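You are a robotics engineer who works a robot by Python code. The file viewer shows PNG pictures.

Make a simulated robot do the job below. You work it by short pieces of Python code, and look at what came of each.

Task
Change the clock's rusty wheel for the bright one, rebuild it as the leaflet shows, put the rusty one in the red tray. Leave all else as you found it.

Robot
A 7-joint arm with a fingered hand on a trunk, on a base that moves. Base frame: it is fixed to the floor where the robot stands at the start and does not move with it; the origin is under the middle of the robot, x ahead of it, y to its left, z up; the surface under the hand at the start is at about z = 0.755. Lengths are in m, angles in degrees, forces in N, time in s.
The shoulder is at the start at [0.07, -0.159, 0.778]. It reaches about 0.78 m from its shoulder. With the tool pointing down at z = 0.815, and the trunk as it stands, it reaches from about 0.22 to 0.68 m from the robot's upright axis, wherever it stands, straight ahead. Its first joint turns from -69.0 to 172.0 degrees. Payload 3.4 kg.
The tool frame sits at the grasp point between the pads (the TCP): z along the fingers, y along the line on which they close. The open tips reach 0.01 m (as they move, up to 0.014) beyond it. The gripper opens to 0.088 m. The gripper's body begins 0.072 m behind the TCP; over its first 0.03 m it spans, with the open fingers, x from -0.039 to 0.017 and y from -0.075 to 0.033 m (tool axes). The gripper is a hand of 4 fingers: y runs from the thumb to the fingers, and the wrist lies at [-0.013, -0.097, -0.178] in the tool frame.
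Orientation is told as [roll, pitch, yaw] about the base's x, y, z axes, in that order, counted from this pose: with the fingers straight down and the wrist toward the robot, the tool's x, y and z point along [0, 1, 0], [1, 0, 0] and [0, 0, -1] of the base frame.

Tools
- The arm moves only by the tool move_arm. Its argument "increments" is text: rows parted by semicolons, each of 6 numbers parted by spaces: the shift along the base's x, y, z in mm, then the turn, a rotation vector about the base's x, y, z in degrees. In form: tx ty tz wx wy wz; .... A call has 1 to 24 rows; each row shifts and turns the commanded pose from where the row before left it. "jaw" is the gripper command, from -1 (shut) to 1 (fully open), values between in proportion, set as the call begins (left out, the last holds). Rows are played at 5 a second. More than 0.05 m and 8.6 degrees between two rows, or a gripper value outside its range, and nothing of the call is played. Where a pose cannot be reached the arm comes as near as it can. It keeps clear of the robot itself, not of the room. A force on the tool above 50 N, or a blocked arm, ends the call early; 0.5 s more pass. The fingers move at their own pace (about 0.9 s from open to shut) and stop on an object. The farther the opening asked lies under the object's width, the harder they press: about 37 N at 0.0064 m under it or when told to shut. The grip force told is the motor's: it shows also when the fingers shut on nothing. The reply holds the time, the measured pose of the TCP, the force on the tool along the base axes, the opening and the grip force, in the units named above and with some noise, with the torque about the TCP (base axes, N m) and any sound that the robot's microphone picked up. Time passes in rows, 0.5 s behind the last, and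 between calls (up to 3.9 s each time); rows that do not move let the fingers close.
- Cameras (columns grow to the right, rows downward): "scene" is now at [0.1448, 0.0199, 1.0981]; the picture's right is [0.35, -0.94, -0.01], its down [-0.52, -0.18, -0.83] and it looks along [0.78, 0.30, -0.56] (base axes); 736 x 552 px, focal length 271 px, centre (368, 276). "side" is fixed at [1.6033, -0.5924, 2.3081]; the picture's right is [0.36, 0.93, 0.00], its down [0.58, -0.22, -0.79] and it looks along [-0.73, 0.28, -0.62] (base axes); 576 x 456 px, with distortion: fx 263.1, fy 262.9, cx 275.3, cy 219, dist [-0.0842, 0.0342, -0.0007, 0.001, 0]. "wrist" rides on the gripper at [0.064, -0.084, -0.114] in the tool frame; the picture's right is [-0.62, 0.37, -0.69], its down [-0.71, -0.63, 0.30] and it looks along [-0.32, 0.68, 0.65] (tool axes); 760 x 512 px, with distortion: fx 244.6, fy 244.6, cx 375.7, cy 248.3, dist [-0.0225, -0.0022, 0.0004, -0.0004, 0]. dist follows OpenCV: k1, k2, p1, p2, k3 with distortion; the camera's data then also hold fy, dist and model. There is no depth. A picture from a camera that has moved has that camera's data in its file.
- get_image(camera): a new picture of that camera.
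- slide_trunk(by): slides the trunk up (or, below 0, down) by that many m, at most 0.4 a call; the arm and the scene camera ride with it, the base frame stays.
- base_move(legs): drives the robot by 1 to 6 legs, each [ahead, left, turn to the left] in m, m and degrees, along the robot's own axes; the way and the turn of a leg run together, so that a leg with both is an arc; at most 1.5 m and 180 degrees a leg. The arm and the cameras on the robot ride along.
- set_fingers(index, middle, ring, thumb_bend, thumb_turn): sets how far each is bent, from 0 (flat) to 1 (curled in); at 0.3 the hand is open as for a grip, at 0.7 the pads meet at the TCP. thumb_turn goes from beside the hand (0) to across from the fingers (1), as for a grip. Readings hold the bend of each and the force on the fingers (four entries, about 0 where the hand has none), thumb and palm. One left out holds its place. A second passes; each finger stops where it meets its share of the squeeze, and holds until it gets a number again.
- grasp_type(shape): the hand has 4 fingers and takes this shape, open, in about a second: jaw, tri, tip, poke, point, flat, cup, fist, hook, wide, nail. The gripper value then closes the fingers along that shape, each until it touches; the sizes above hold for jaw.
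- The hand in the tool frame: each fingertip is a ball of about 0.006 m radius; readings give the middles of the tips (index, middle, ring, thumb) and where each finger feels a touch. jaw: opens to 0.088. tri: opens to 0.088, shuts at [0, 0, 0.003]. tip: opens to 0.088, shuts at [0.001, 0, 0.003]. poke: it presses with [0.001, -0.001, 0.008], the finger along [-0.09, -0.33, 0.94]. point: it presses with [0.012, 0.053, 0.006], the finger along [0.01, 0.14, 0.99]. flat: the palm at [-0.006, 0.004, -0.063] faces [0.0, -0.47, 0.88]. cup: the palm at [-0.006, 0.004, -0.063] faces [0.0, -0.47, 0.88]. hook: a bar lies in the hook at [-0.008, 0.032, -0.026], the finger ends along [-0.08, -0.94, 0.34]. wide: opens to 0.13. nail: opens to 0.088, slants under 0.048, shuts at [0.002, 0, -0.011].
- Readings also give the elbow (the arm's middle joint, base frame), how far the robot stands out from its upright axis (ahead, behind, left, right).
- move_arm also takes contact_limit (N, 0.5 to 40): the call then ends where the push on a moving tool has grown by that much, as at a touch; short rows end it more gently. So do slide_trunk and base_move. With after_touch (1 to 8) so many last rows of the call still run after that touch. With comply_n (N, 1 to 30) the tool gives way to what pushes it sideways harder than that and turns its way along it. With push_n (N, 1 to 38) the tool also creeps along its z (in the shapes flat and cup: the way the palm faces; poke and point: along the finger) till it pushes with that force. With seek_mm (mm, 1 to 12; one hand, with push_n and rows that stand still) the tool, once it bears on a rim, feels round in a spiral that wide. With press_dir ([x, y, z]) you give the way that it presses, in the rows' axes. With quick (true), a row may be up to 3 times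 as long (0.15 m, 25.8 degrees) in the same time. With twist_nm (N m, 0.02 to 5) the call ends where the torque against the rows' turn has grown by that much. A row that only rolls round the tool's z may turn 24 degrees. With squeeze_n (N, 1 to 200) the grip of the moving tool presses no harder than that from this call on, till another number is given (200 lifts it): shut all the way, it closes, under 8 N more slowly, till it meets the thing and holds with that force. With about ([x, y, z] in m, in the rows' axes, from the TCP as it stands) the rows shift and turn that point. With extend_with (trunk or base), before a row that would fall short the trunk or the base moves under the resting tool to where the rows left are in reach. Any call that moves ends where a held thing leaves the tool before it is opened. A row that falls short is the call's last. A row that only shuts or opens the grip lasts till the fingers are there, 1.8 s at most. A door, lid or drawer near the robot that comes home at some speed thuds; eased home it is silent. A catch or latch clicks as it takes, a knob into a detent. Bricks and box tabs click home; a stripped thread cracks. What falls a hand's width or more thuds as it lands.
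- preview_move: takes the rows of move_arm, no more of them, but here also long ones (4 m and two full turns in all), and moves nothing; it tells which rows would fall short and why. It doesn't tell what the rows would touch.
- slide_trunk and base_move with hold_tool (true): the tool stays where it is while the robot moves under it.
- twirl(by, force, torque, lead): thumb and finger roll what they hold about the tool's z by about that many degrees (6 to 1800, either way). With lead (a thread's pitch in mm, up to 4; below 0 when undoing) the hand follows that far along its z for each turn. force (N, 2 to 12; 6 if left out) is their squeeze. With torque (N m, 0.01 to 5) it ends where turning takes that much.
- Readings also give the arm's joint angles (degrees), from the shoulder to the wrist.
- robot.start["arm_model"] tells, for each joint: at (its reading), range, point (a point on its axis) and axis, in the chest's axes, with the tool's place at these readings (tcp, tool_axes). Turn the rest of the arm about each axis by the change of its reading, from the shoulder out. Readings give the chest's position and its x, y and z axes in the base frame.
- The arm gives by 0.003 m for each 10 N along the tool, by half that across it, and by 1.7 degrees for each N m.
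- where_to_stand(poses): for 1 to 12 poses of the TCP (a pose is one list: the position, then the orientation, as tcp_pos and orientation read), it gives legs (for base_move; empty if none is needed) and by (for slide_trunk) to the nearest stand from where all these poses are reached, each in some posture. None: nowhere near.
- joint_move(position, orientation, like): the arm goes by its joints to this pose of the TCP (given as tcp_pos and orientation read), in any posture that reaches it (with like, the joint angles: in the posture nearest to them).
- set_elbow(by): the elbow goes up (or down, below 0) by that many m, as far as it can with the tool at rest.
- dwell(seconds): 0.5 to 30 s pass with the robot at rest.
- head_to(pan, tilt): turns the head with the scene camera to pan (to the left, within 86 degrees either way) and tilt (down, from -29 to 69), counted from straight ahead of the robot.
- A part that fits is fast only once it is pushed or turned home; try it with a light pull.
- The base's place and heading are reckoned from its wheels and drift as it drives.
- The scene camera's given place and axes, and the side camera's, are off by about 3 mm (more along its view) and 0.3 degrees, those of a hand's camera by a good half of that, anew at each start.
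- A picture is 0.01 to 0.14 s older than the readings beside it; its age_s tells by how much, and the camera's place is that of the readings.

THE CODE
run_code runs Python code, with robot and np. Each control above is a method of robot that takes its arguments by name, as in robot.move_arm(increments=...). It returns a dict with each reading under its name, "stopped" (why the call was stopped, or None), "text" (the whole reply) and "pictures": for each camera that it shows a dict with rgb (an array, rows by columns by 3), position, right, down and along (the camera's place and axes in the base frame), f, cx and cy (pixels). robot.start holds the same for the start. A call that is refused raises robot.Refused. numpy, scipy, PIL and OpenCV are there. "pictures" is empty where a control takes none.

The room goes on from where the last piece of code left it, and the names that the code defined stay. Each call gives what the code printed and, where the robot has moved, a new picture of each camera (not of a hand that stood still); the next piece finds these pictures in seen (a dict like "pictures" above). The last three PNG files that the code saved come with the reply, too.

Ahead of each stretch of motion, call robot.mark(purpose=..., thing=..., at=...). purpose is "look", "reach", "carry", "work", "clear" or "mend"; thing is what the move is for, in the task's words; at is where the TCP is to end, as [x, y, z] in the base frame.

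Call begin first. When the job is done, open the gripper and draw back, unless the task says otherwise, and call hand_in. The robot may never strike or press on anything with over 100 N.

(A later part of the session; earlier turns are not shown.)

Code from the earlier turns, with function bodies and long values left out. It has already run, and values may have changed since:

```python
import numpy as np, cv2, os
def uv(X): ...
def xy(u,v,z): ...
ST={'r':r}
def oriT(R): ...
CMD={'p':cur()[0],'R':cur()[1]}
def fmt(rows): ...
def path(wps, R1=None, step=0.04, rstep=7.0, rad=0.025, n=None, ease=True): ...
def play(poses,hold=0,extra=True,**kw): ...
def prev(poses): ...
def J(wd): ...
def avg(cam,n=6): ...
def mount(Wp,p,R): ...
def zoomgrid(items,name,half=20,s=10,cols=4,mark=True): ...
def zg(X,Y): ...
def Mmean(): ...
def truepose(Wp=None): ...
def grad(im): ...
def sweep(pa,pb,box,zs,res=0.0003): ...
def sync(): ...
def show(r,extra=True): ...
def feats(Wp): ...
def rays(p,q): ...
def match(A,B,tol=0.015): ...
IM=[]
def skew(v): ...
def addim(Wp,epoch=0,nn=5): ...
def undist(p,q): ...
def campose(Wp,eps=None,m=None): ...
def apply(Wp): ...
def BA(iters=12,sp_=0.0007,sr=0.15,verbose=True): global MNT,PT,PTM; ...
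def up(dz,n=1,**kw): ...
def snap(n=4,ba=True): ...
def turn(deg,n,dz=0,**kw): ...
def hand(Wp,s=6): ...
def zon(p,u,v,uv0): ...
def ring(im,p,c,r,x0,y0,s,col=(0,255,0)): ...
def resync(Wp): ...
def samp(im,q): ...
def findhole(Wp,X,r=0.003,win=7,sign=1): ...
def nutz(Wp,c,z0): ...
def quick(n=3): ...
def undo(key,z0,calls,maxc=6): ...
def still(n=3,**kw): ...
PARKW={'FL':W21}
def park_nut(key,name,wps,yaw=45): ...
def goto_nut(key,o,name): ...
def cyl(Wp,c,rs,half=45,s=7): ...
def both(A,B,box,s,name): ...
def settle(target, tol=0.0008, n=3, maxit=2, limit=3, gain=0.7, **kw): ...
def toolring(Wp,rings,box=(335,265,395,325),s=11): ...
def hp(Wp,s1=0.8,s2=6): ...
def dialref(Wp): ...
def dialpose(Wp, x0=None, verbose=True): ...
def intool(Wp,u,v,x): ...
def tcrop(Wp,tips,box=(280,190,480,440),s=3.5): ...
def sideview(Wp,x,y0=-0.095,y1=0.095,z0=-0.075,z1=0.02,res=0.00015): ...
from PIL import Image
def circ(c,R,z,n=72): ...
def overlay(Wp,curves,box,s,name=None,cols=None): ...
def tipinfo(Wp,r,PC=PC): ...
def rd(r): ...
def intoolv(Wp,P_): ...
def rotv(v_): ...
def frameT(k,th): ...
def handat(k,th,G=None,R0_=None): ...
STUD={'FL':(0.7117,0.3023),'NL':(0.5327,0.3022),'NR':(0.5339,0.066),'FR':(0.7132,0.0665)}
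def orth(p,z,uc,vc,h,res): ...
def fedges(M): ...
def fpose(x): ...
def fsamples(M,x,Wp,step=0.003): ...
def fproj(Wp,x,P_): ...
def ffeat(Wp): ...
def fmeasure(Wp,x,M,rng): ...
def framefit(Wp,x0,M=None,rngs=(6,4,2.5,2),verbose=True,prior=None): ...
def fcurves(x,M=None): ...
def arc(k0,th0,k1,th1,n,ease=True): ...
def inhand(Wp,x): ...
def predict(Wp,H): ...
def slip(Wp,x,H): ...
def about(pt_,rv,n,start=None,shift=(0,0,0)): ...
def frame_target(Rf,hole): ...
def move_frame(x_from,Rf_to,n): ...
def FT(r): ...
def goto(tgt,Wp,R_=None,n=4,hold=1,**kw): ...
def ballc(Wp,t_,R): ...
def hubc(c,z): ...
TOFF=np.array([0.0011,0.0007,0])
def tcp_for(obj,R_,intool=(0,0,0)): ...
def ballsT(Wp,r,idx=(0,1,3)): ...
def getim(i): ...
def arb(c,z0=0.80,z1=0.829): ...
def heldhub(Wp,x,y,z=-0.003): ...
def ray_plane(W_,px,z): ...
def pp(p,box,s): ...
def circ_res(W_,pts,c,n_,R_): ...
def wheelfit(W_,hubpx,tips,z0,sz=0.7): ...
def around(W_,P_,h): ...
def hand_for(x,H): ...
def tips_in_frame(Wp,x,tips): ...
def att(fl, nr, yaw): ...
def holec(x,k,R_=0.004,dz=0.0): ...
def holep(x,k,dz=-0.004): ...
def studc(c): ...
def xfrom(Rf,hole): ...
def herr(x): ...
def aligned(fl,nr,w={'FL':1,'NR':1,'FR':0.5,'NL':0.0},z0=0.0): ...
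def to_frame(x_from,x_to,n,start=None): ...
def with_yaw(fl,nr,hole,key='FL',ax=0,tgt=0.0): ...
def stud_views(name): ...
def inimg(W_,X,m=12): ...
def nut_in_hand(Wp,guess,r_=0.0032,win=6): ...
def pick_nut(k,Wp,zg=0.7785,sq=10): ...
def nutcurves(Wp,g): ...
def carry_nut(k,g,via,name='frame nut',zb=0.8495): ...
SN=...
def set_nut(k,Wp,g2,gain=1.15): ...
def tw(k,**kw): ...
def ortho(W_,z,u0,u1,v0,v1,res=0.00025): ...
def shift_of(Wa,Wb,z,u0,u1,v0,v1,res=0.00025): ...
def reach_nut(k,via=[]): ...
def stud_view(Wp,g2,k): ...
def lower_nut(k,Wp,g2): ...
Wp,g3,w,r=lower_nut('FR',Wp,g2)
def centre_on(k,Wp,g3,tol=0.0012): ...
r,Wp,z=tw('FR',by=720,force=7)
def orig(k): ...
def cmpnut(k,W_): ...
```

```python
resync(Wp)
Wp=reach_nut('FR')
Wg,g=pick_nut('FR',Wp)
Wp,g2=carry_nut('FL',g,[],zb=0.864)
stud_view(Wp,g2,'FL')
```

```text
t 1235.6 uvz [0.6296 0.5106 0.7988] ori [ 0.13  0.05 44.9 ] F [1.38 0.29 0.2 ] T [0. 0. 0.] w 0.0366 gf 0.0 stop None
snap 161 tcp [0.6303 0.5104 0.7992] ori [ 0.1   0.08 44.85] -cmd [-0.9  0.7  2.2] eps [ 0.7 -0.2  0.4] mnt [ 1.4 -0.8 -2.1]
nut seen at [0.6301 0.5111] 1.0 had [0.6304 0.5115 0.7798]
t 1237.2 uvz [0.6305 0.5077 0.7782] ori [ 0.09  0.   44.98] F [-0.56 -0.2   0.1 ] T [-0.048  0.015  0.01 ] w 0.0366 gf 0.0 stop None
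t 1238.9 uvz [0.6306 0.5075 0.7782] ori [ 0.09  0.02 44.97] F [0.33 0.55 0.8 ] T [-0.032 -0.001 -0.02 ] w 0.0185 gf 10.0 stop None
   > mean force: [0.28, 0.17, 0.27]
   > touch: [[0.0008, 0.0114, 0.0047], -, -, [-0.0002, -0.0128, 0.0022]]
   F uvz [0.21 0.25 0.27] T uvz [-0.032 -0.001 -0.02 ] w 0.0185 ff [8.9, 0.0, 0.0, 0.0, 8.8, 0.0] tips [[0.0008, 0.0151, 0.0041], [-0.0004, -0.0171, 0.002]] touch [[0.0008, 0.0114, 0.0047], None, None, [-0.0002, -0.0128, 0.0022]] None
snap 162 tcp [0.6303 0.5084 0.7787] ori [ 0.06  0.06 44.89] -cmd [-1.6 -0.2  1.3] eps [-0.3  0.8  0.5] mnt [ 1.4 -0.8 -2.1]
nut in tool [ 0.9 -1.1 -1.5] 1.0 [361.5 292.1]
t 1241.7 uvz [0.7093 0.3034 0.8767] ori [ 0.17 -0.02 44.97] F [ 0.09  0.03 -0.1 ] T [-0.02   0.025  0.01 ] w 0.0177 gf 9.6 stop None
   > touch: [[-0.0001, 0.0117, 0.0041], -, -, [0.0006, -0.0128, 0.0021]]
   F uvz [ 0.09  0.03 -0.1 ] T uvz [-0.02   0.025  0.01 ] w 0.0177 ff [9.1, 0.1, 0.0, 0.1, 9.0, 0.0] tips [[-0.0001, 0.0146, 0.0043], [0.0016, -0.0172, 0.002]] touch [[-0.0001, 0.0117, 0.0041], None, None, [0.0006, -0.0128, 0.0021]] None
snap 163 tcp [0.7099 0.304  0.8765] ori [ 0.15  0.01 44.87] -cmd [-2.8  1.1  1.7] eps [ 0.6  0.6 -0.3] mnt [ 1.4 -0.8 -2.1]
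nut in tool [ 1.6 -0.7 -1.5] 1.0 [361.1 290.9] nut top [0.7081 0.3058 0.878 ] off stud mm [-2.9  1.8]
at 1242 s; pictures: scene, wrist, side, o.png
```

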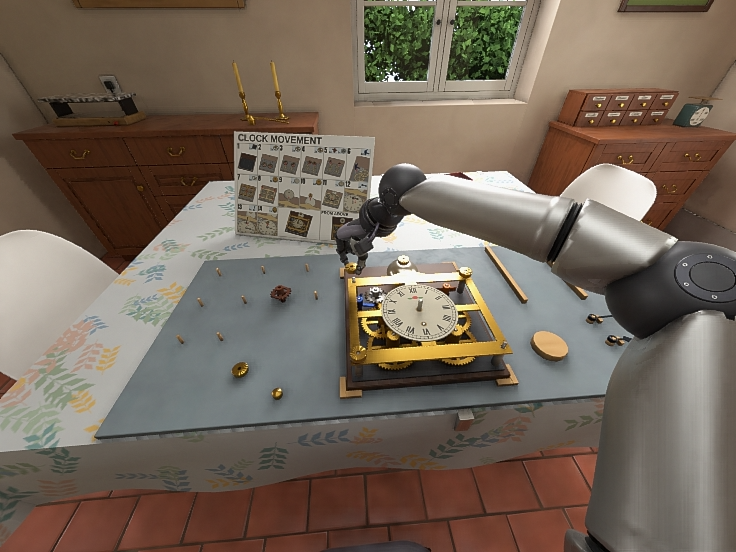

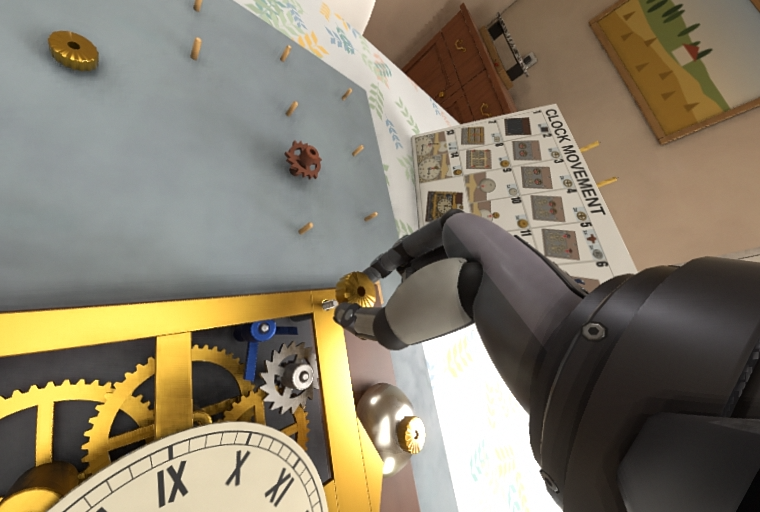

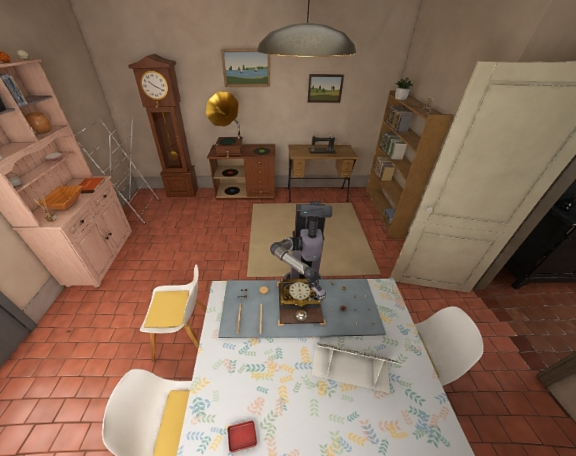

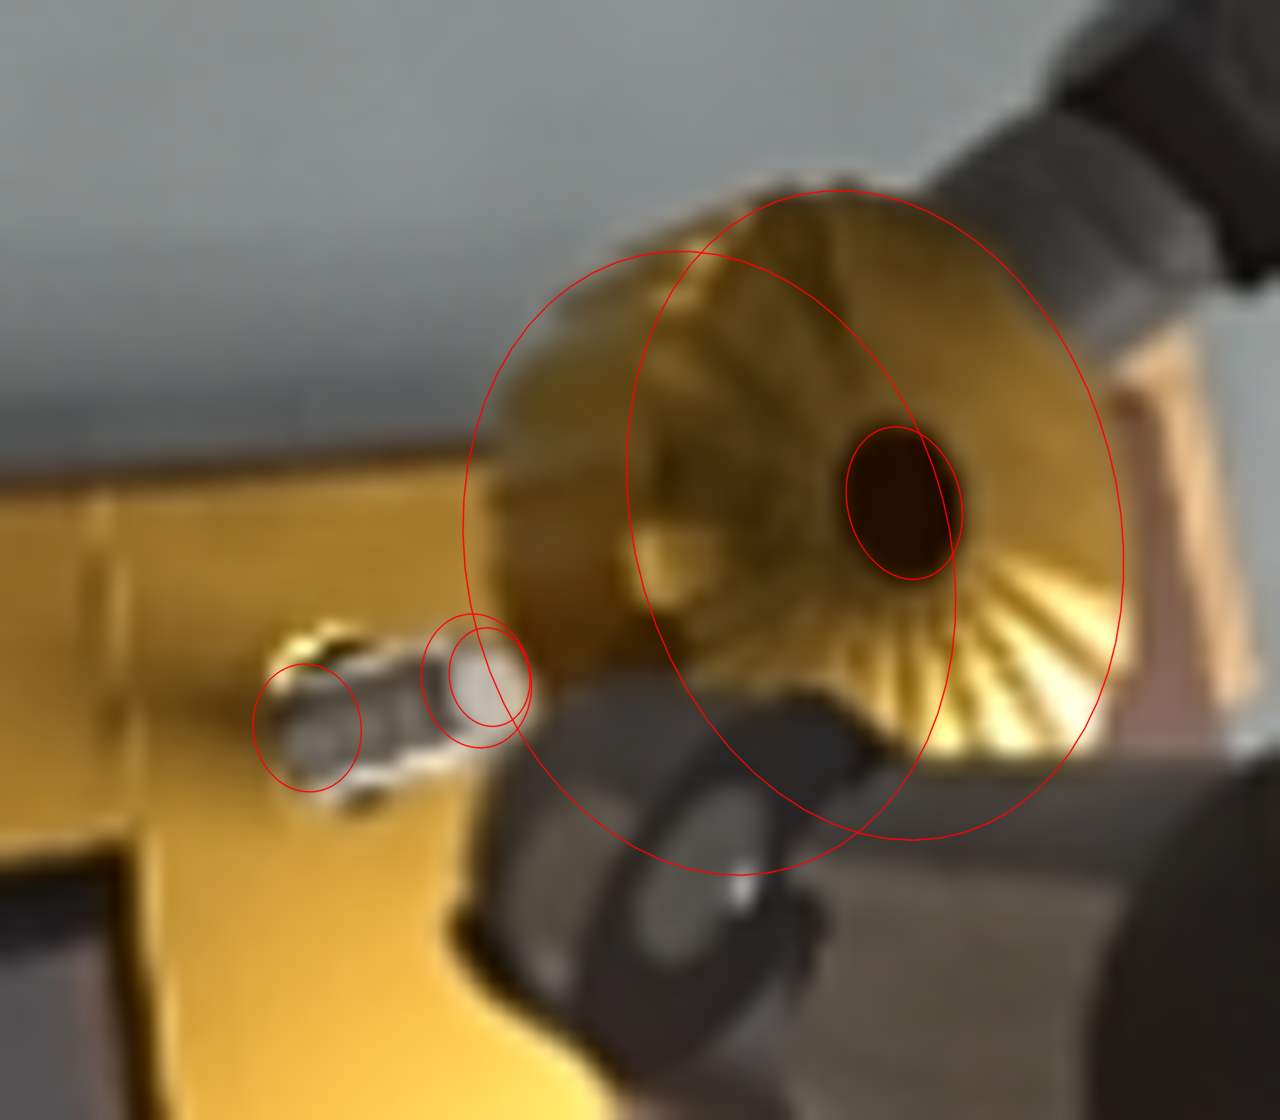

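```python
SN['FL']=ray_plane(Wp,pp((491,688),(305,260),16),0.8455); print(SN['FL'])
Wp,g3,w,r=lower_nut('FL',Wp,g2)
if r['stopped'] and 0.8505<w[2]<0.853:
    robot.mark(purpose='work',thing='frame nut',at=xy(*SN['FL'],0.846).tolist())
    Wp=centre_on('FL',Wp,g3)
    r,Wp,z=tw('FL',by=1060,force=7,lead=1.25,torque=0.1)
    if not r['stopped']: r,Wp,z=tw('FL',by=720,force=7)
    cmpnut('FL',Wp)
```

```text
[0.711  0.3035]
t 1242.9 uvz [0.7152 0.3006 0.8602] ori [ 0.06  0.05 44.83] F [ 0.09  0.03 -0.6 ] T [-0.025 -0.02   0.   ] w 0.0176 gf 9.4 stop None
   > touch: [[-0.0003, 0.0118, 0.0039], -, -, [0.0, -0.012, 0.0014]]
snap 164 tcp [0.7142 0.3012 0.8602] ori [ 0.1   0.03 44.85] -cmd [-1.5  0.6  0.9] eps [-1.   0.5 -0.1] mnt [ 1.4 -0.8 -2.1]
nut in tool [ 0.8 -0.6 -1.5] 1.0 nut top [0.7129 0.3026 0.8617] off stud mm [ 1.9 -0.9]
t 1245.4 uvz [0.7128 0.3018 0.8506] ori [ 0.03 -0.02 44.85] F [1.25 0.66 0.6 ] T [ 0.016 -0.015 -0.04 ] w 0.0193 gf 9.8 stop stopped in row 10: the force on the tool changed by as much as was asked; the commanded pose now lies on the row's line, as far along as the tool got
   > touch: [[0.0006, 0.0114, 0.0027], -, -, [-0.0002, -0.0128, 0.002]]
   > stopped in row 10: the force on the tool changed by as much as was asked; the commanded pose now lies on the row's line, as far along as the tool got
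   F uvz [1.25 0.66 0.6 ] T uvz [ 0.016 -0.015 -0.04 ] w 0.0193 ff [9.9, 0.0, 0.1, 0.0, 9.8, 0.0] tips [[-0.0002, 0.0137, 0.0036], [0.0001, -0.0171, 0.002]] touch [[0.0006, 0.0114, 0.0027], None, None, [-0.0002, -0.0128, 0.002]] stopped in row 10: the force on the tool changed by as much as was asked; the commanded pose now lies on the row's line, as far along as the tool got
snap 165 tcp [0.7121 0.3021 0.8499] ori [ 0.08  0.02 44.86] -cmd [-0.7  0.3 -0.7] eps [-0.7  0.3 -0.7] mnt [ 1.5 -0.8 -2.1]
nut in tool [ 0.4 -0.7 -1.5] 0.99 [362.3 292.1] nut top [0.7111 0.3031 0.8514] off stud mm [ 0.1 -0.3]
t 1297.0 uvz [0.7128 0.3019 0.8469] ori [ 0.1  -0.02 44.92] F [ 0.32 -0.31  0.  ] T [-0.003  0.009  0.01 ] w 0.0262 gf 0.1 stop None
   > fingers rolled: 1064.0
   > strokes: 26
snap 166 tcp [0.7125 0.3016 0.8461] ori [ 0.1   0.05 44.88] -cmd [-0.2 -0.3 -0.8] eps [-0.2 -0.3 -0.8] mnt [ 1.5 -0.8 -2.1]
nut top 0.8496 miss 0.0019 score 0.76 px [364.4 293.3]
t 1310.0 uvz [0.7127 0.3021 0.8469] ori [ 0.1  -0.03 44.93] F [ 0.92 -1.37 -1.  ] T [-0.006 -0.013  0.01 ] w 0.0283 gf 0.0 stop it turns too hard, or the strokes slip, at about 0.15 N m
   > mean force: [-0.92, -0.45, -0.02]
   > fingers rolled: 179.0
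   > strokes: 5
   > stopped: it turns too hard, or the strokes slip, at about 0.15 N m
snap 167 tcp [0.7125 0.3016 0.8463] ori [ 0.12  0.04 44.91] -cmd [-0.2 -0.5 -0.6] eps [-0.2 -0.5 -0.6] mnt [ 1.5 -0.8 -2.1]
nut top 0.8497 miss 0.0017 score 0.64 px [364.2 293.1]
[(2, array([0.7103, 0.3038, 0.8458]), 0), (3, array([0.7114, 0.3003, 0.8443]), 0), (4, array([0.7118, 0.3001, 0.8454]), 0), (5, array([0.7119, 0.3   , 0.848 ]), 0), (6, array([0.7117, 0.3003, 0.8478]), 0), (7, array([0.7099, 0.3047, 0.8439]), 0), (8, array([0.7086, 0.305 , 0.8445]), 30), (11, array([0.7127, 0.3022, 0.8464]), 75), (12, array([0.712 , 0.3027, 0.8492]), 76), (13, array([0.711 , 0.3021, 0.8493]), 74), (14, array([0.7111, 0.3025, 0.8502]), 75), (15, array([0.7127, 0.3016, 0.8488]), 75), (17, array([0.7118, 0.3019, 0.8498]), 75), (18, array([0.7119, 0.3017, 0.8496]), 75)]
at 1310 s; pictures: scene, wrist, side, o.png
```

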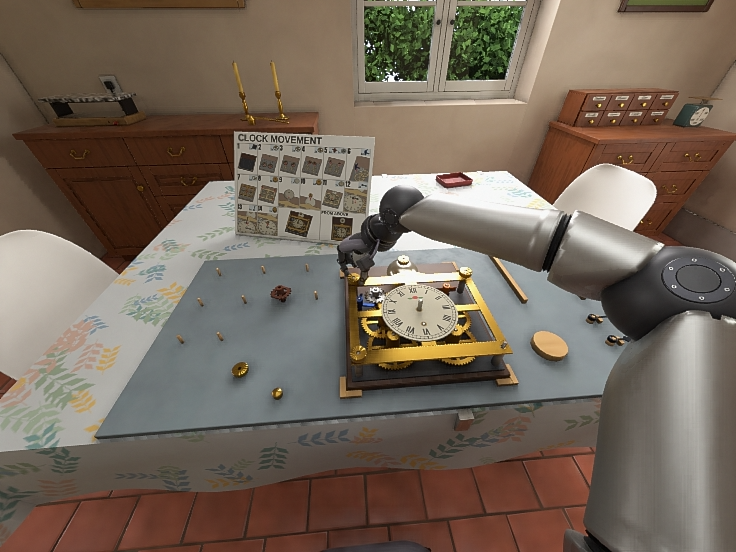

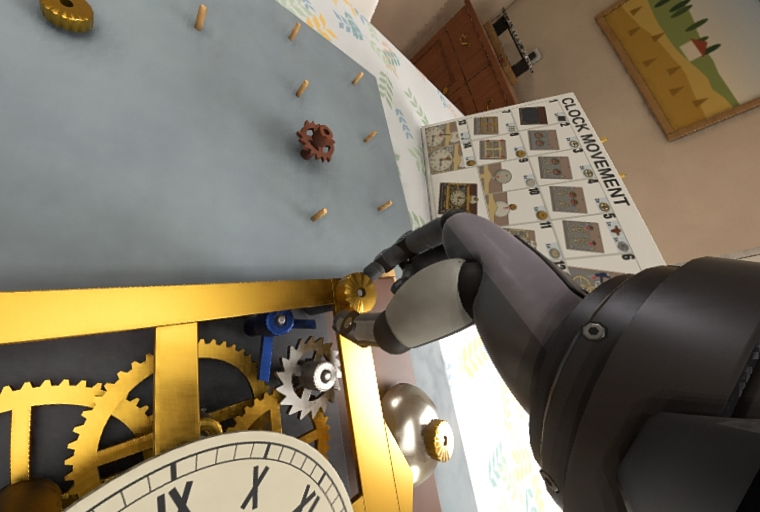

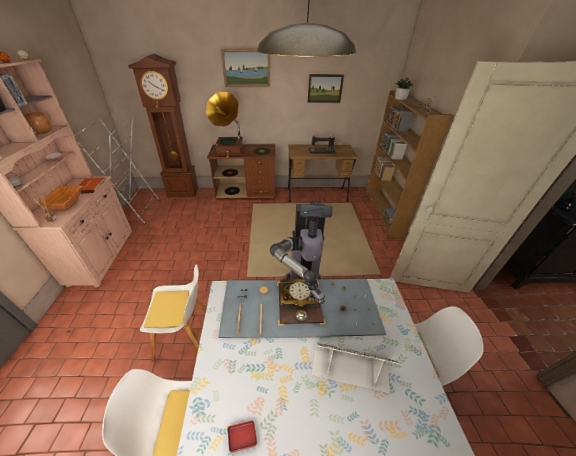

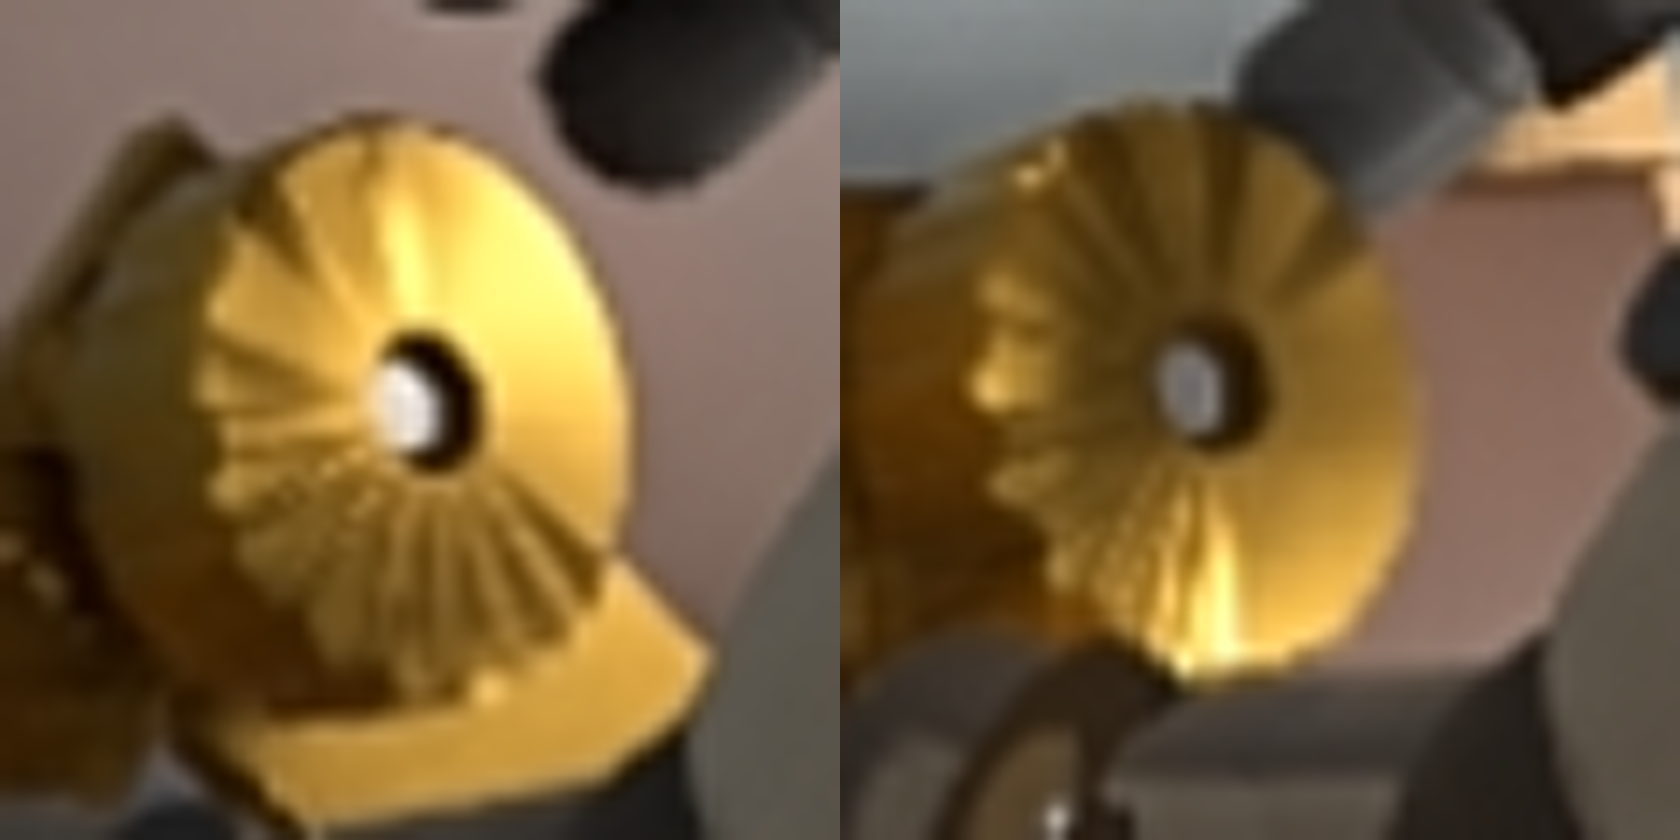

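```python
resync(Wp)
Wp=reach_nut('NR')
Wg,g=pick_nut('NR',Wp)
Wp,g2=carry_nut('NR',g,[],zb=0.864)
print(ST['r']['joint angles'])
stud_view(Wp,g2,'NR')
```

```text
t 1313.1 uvz [0.5614 0.5078 0.7956] ori [ 0.14  0.05 44.98] F [ 0.15  0.16 -0.1 ] T [-0.035  0.009  0.02 ] w 0.0372 gf 0.2 stop None
snap 168 tcp [0.562  0.5076 0.7965] ori [ 0.08  0.07 44.9 ] -cmd [ 1.1 -0.1 -0.5] eps [ 0.6 -0.2  0.8] mnt [ 1.5 -0.8 -2.1]
nut seen at [0.5605 0.5105] 1.0 had [0.5601 0.5095 0.7813]
t 1314.6 uvz [0.5594 0.5095 0.7797] ori [ 0.13  0.09 44.86] F [ 0.05  0.76 -0.4 ] T [ 0.016 -0.015  0.02 ] w 0.0372 gf 0.0 stop None
t 1316.1 uvz [0.5594 0.5093 0.7797] ori [ 0.14  0.1  44.84] F [-0.01  0.32  0.9 ] T [ 0.019  0.007 -0.01 ] w 0.0206 gf 9.8 stop None
   > mean force: [0.1, -0.06, 0.1]
   > touch: [[0.0002, 0.0113, 0.0033], -, -, [0.0002, -0.0126, 0.0024]]
   F uvz [ 0.11 -0.02  0.1 ] T uvz [ 0.019  0.007 -0.01 ] w 0.0206 ff [8.6, 0.0, 0.0, 0.0, 8.5, 0.0] tips [[-0.0002, 0.0128, 0.0027], [-0.0003, -0.0168, 0.0017]] touch [[0.0002, 0.0113, 0.0033], None, None, [0.0002, -0.0126, 0.0024]] None
snap 169 tcp [0.5601 0.5097 0.7791] ori [ 0.06  0.08 44.9 ] -cmd [-0.1  1.   0.4] eps [ 0.7  0.4 -0.5] mnt [ 1.4 -0.9 -2.1]
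nut in tool [-0.7 -1.7 -1.1] 1.0 [362.3 294.5]
t 1321.2 uvz [0.5328 0.0681 0.8744] ori [ 0.07 -0.01 44.93] F [1.26 0.03 1.2 ] T [-0.028 -0.01  -0.03 ] w 0.0183 gf 9.8 stop None
   > touch: [[0.0002, 0.0113, 0.0035], -, -, [0.0011, -0.0131, 0.0019]]
   F uvz [1.26 0.03 1.2 ] T uvz [-0.028 -0.01  -0.03 ] w 0.0183 ff [8.8, 0.0, 0.0, 0.1, 8.7, 0.1] tips [[-0.0002, 0.0128, 0.0027], [0.0014, -0.0173, 0.0024]] touch [[0.0002, 0.0113, 0.0035], None, None, [0.0011, -0.0131, 0.0019]] None
snap 170 tcp [0.5331 0.0671 0.8743] ori [ 0.09  0.01 44.88] -cmd [ 0.  -0.6 -1. ] eps [ 0.3 -1.  -0.1] mnt [ 1.4 -0.9 -2.1]
nut in tool [-0.5 -1.3 -1.1] 1.0 [362.3 293.9] nut top [0.5322 0.0671 0.8753] off stud mm [ 0.1 -0.2]
[153.1, 91.2, 59.0, 120.8, -67.0, -81.4, -9.1]
at 1321 s; pictures: scene, wrist, side, o.png
```

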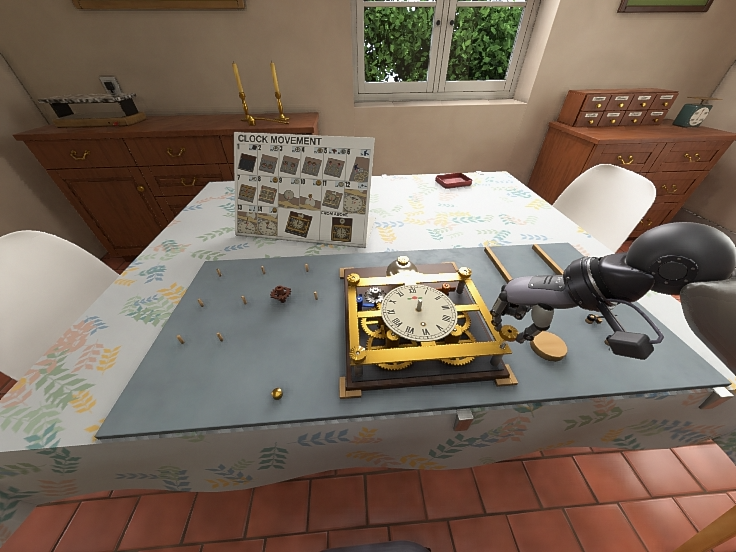

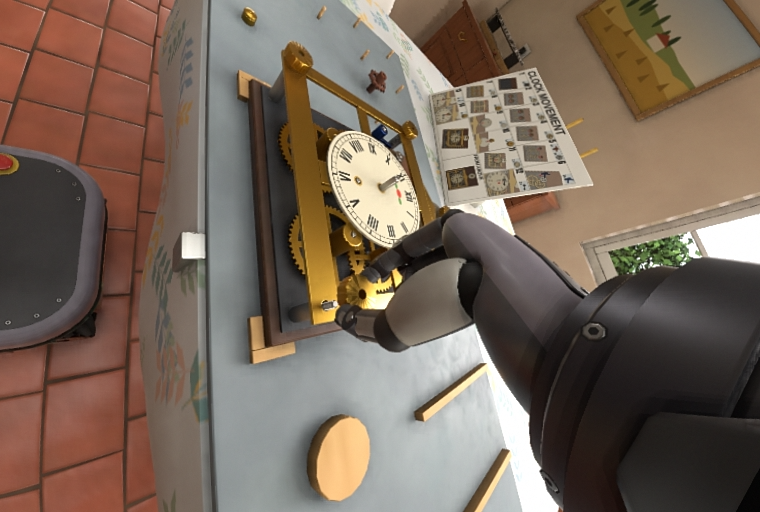

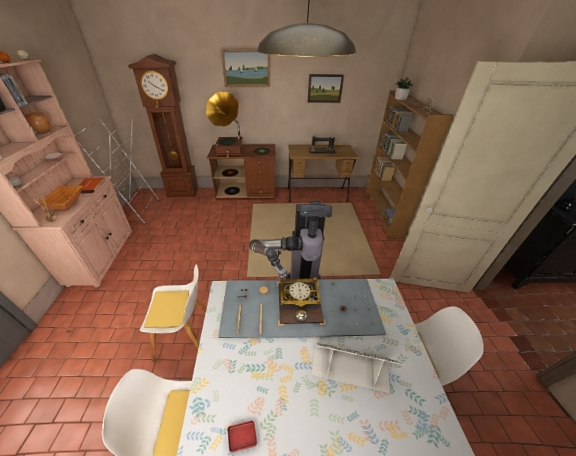

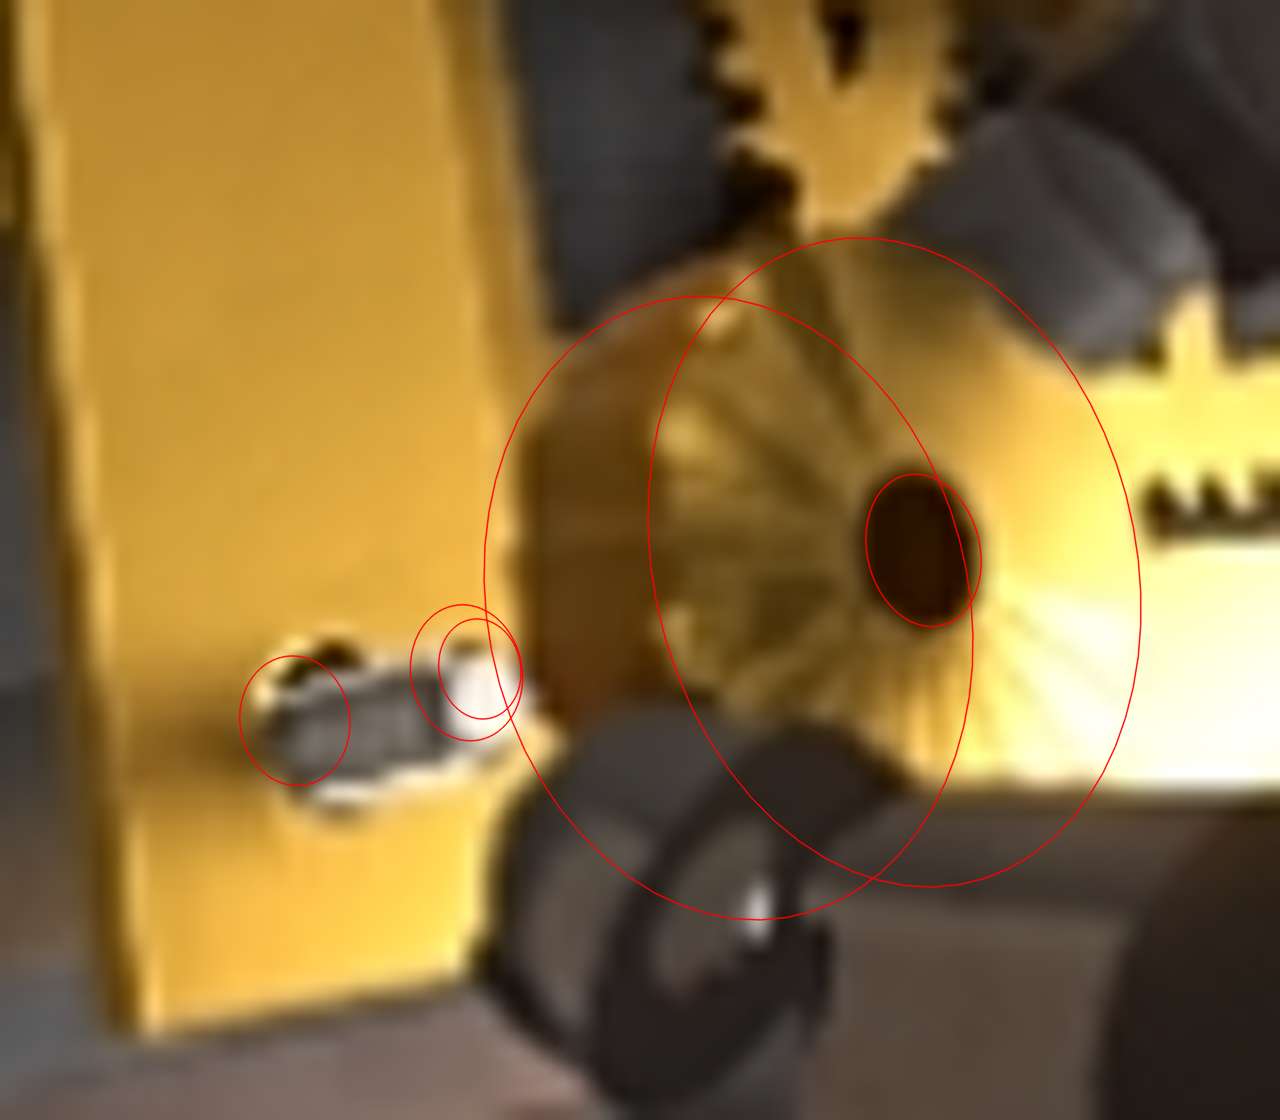

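```python
SN['NR']=ray_plane(Wp,pp((485,697),(305,260),16),0.8455); print(SN['NR'])
Wp,g3,w,r=lower_nut('NR',Wp,g2)
if r['stopped'] and 0.8503<w[2]<0.853:
    robot.mark(purpose='work',thing='frame nut',at=xy(*SN['NR'],0.846).tolist())
    Wp=centre_on('NR',Wp,g3,tol=0.002)
    r,Wp,z=tw('NR',by=1060,force=7,lead=1.25,torque=0.1)
    if not r['stopped']: r,Wp,z=tw('NR',by=720,force=7)
    cmpnut('NR',Wp)
```

```text
[0.5322 0.066 ]
t 1322.3 uvz [0.5341 0.0655 0.8625] ori [ 0.02 -0.01 44.9 ] F [-0.14 -0.79 -0.2 ] T [-0.007  0.019 -0.01 ] w 0.0184 gf 9.6 stop None
   > touch: [[0.0, 0.0114, 0.0022], -, -, [0.0009, -0.0129, 0.0017]]
snap 171 tcp [0.5334 0.0663 0.8624] ori [ 0.06  0.   44.89] -cmd [ 0.4 -0.3 -0.1] eps [-0.7  0.8 -0.1] mnt [ 1.4 -0.9 -2.1]
nut in tool [-0.5 -1.3 -1.1] 1.0 nut top [0.5326 0.0663 0.8634] off stud mm [0.4 0.3]
t 1324.9 uvz [0.5324 0.0666 0.852 ] ori [ 0.08 -0.   44.84] F [ 1.15 -1.71 -0.7 ] T [ 0.057 -0.011  0.03 ] w 0.0187 gf 10.0 stop stopped in row 10: the force on the tool changed by as much as was asked; the commanded pose now lies on the row's line, as far along as the tool got
   > touch: [[-0.0001, 0.0098, 0.0024], -, -, [-0.0005, -0.0137, 0.0025]]
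   > stopped in row 10: the force on the tool changed by as much as was asked; the commanded pose now lies on the row's line, as far along as the tool got
   F uvz [ 1.15 -1.71 -0.7 ] T uvz [ 0.057 -0.011  0.03 ] w 0.0187 ff [9.0, 0.1, 0.1, 0.0, 9.7, 0.0] tips [[0.0001, 0.0137, 0.0026], [0.0001, -0.0176, 0.0021]] touch [[-0.0001, 0.0098, 0.0024], None, None, [-0.0005, -0.0137, 0.0025]] stopped in row 10: the force on the tool changed by as much as was asked; the commanded pose now lies on the row's line, as far along as the tool got
snap 172 tcp [0.5326 0.0666 0.8512] ori [ 0.09 -0.03 44.87] -cmd [ 0.3  0.1 -0.8] eps [ 0.3  0.1 -0.8] mnt [ 1.4 -0.9 -2.1]
nut in tool [-1.4 -1.9 -1.1] 1.0 [362.9 295.5] nut top [0.532  0.0656 0.8522] off stud mm [-0.1 -0.4]
t 1326.7 uvz [0.5326 0.065  0.8519] ori [ 0.04 -0.03 44.9 ] F [-0.75 -0.59  0.  ] T [-0.019 -0.007  0.01 ] w 0.0315 gf 0.0 stop None
snap 173 tcp [0.5321 0.0653 0.851 ] ori [ 0.1  -0.03 44.85] -cmd [ 0.7  1.  -1. ] eps [-0.5  0.3 -0.9] mnt [ 1.4 -0.9 -2.1]
nut in tool [-0.6 -0.2 -0.7]
t 1380.3 uvz [0.5325 0.0648 0.848 ] ori [ 0.01  0.09 44.93] F [ 0.55 -0.33  0.4 ] T [ 0.006  0.013 -0.01 ] w 0.0256 gf 0.1 stop None
   > mean force: [0.87, 0.39, 0.09]
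   > fingers rolled: 1061.0
   > strokes: 26
snap 174 tcp [0.5323 0.0653 0.8478] ori [ 0.07  0.   44.86] -cmd [-0.2  0.6 -0.2] eps [-0.2  0.6 -0.2] mnt [ 1.5 -0.9 -2.1]
nut top 0.8499 miss 0.0006 score 0.84 px [364.3 293.3]
t 1393.0 uvz [0.5323 0.0646 0.8475] ori [ 0.    0.08 44.93] F [ 0.04  1.08 -0.3 ] T [-0.038 -0.014 -0.01 ] w 0.0247 gf 0.1 stop it turns too hard, or the strokes slip, at about 0.19 N m
   > mean force: [-0.45, -0.73, 0.31]
   > fingers rolled: 178.0
   > strokes: 5
   > stopped: it turns too hard, or the strokes slip, at about 0.19 N m
snap 175 tcp [0.5322 0.0651 0.8474] ori [ 0.06 -0.01 44.87] -cmd [-0.1  0.5 -0.1] eps [-0.1  0.5 -0.1] mnt [ 1.5 -0.9 -2.1]
nut top 0.8498 miss 0.0024 score 0.67 px [365.4 295.7]
[(29, array([0.5321, 0.0652, 0.8459]), 45), (30, array([0.5325, 0.0653, 0.8454]), 45), (31, array([0.5325, 0.0653, 0.8454]), 45), (32, array([0.5318, 0.0655, 0.8474]), 45), (33, array([0.5318, 0.0655, 0.8474]), 45)]
at 1393 s; pictures: scene, wrist, side, o.png
```

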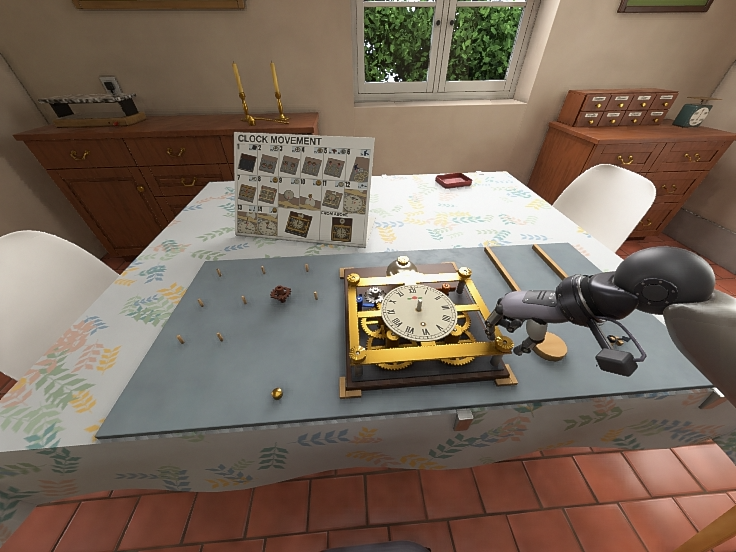

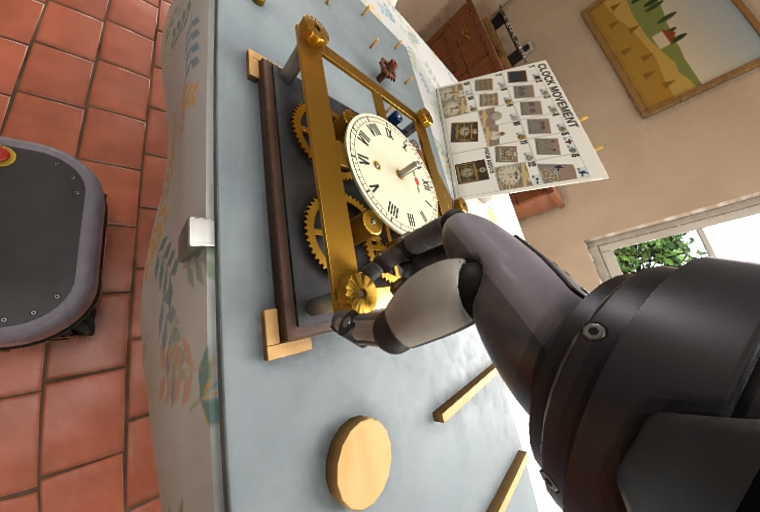

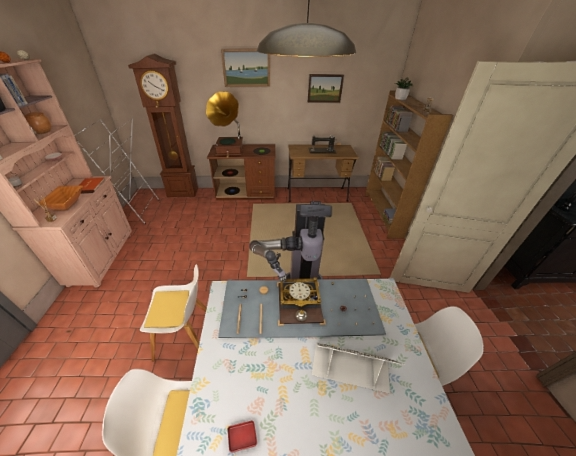

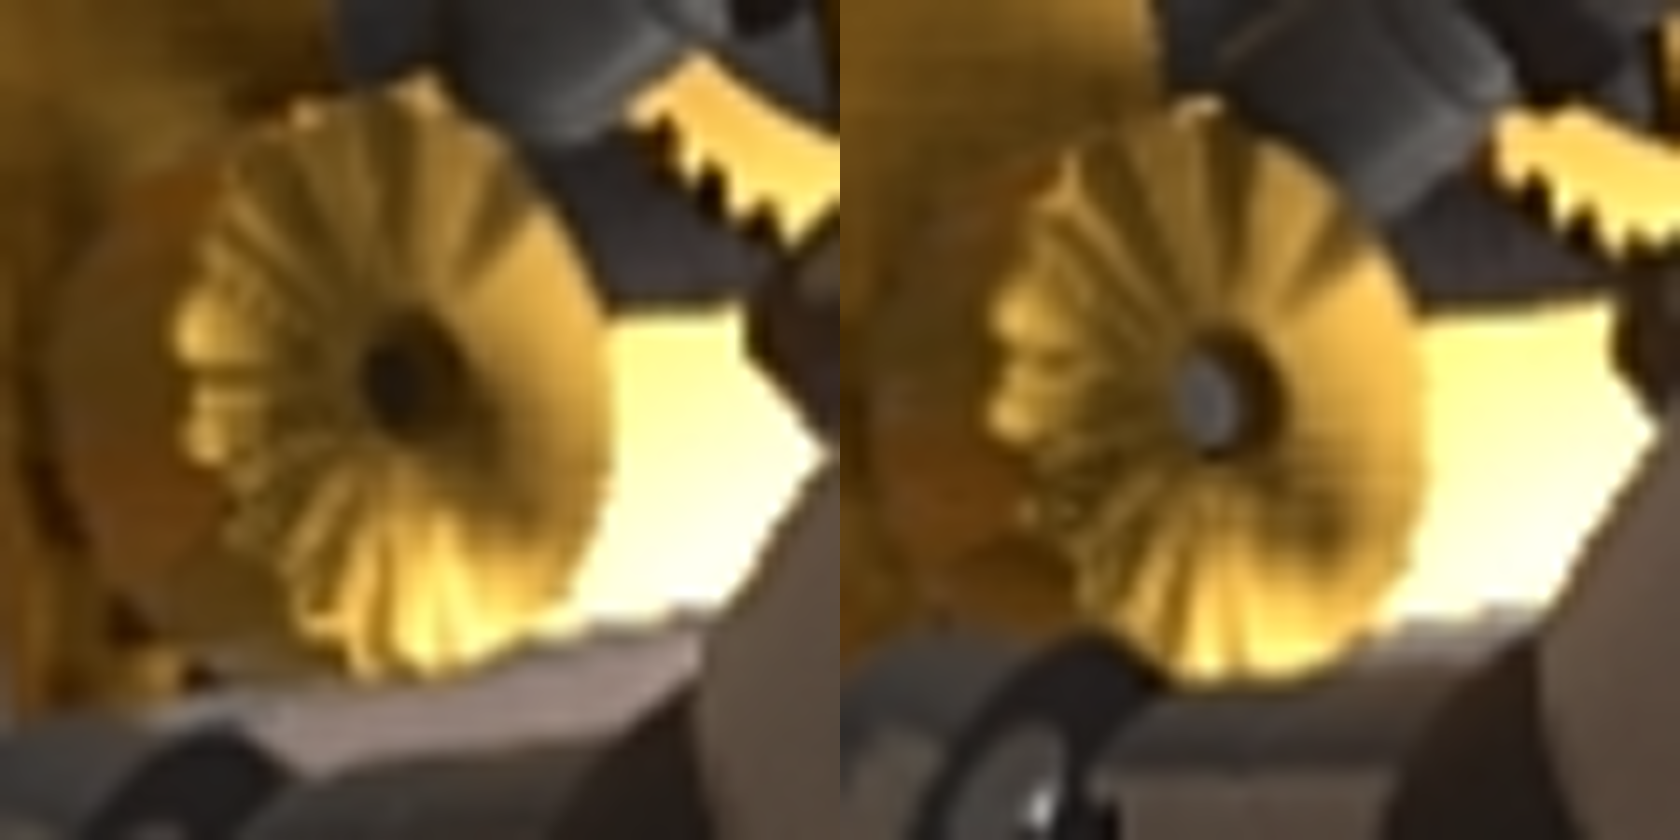

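```python
for W_ in IM:
    if 38<W_['id']<64: print(W_['id'],np.round(uv(W_['tcp']),4),np.round(oriT(W_['Rt']),1))
print({k:W_['id'] for k,W_ in PARKW.items()})
try: print(dialpose(getim(160),np.zeros(6)))
except Exception as e: print(e)
```

```text
39 [0.7119 0.0658 0.8642] [ 0.1  0.  44.9]
40 [0.6298 0.5094 0.7786] [-0.   0.1 45. ]
41 [0.6297 0.5094 0.7778] [ 0.   0.1 45. ]
42 [0.6303 0.5089 0.9768] [-0.   0.1 45. ]
43 [0.6213 0.1824 0.8813] [ 0.1 -0.2 44.9]
44 [0.6228 0.1848 0.8536] [ 0.1 -0.1 44.9]
45 [0.6228 0.1847 0.853 ] [ 0.1 -0.1 44.9]
46 [0.6233 0.1854 0.8584] [ 0.1 -0.2 44.9]
47 [0.6232 0.1847 0.8539] [ 0.1 -0.2 44.9]
48 [0.6227 0.1855 0.8541] [ 0.1 -0.2 44.9]
49 [0.6214 0.1838 0.8644] [ 0.1 -0.2 44.9]
50 [0.6228 0.1846 0.8641] [ 0.1 -0.2 44.9]
51 [0.6216 0.1846 0.8806] [ 0.1 -0.1 44.9]
52 [0.5156 0.4397 0.777 ] [ 0.1 -0.1 44.9]
53 [0.5159 0.4391 0.7768] [ 0.1 -0.1 44.9]
54 [0.6237 0.185  0.8825] [ 0.1 -0.2 44.9]
55 [0.6218 0.1841 0.8532] [ 0.1 -0.1 44.9]
56 [0.6218 0.1841 0.8531] [ 0.1 -0.2 44.9]
57 [0.6212 0.1845 0.8743] [ 0.1 -0.1 44.9]
58 [ 0.6289 -0.192   0.8653] [  0.1   0.6 -29.8]
59 [ 0.6292 -0.1908  0.8117] [ -0.1   0.1 -30. ]
60 [ 0.624  -0.1863  0.793 ] [ -0.2  -0.1 -30. ]
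61 [ 0.6235 -0.1867  0.7928] [ -0.2  -0.  -30. ]
62 [ 0.6233 -0.1861  0.7814] [ -0.2  -0.1 -30. ]
63 [ 0.6233 -0.1861  0.7814] [ -0.2  -0.1 -30. ]
{'FL': 20, 'NL': 27, 'NR': 35, 'FR': 40, 'cap': 52, 'min': 62, 'hour': 73}
dial shift mm [-0.5   3.19 -0.77] rot [ 0.11 -0.08  1.15] res 0.83 | in tool mm [150.43  20.49   9.53]
[-0.0005  0.0032 -0.0008  0.11   -0.076   1.1504]
at 1393 s; pictures: none, as the robot has not moved
```

```python
for W_ in IM:
    if 63<W_['id']<78: print(W_['id'],np.round(uv(W_['tcp']),4),np.round(oriT(W_['Rt']),1))
def tile(ids,box,s,cols):
    t=[]
    for i in ids:
        im=overlay(getim(i),[],box,s).copy(); cv2.putText(im,str(i),(8,30),0,1,(255,0,0),2); t.append(im)
    while len(t)%cols: t.append(t[0]*0)
    return np.vstack([np.hstack(t[i:i+cols]) for i in range(0,len(t),cols)])
Image.fromarray(tile([43,54,56,57,58,59,61,62,63],(290,230,450,370),4,3)).save('a.png')
Image.fromarray(tile([64,65,66,67,68,70,72,73,74],(290,230,450,370),4,3)).save('b.png')
```

```text
64 [0.6221 0.1838 0.8775] [-0.1  0.1 24.7]
65 [0.6225 0.1853 0.8478] [-0.   0.2 24.7]
66 [0.6213 0.1847 0.8477] [-0.   0.  24.7]
67 [0.622  0.1845 0.8478] [-0.  -0.1 24.7]
68 [0.6217 0.1845 0.8563] [-0.   0.1 24.7]
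69 [0.6214 0.1843 0.878 ] [-0.   0.1 24.7]
70 [ 0.5662 -0.1863  0.806 ] [ 0.2  0.1 25.2]
71 [ 0.5685 -0.1868  0.7969] [ 0.1 -0.1 25.3]
72 [ 0.5681 -0.1856  0.7951] [ 0.  -0.1 25.2]
73 [ 0.5682 -0.1853  0.7868] [ 0.  -0.3 25.2]
74 [ 0.5684 -0.1852  0.7869] [ 0.  -0.3 25.2]
75 [0.624  0.1849 0.8848] [ 0.1 -0.1 64.9]
76 [0.6216 0.1837 0.8749] [-0.2 -0.3  0. ]
77 [0.6214 0.1842 0.853 ] [-0.4 -0.2 -0. ]
at 1393 s; pictures: a.png, b.png
```

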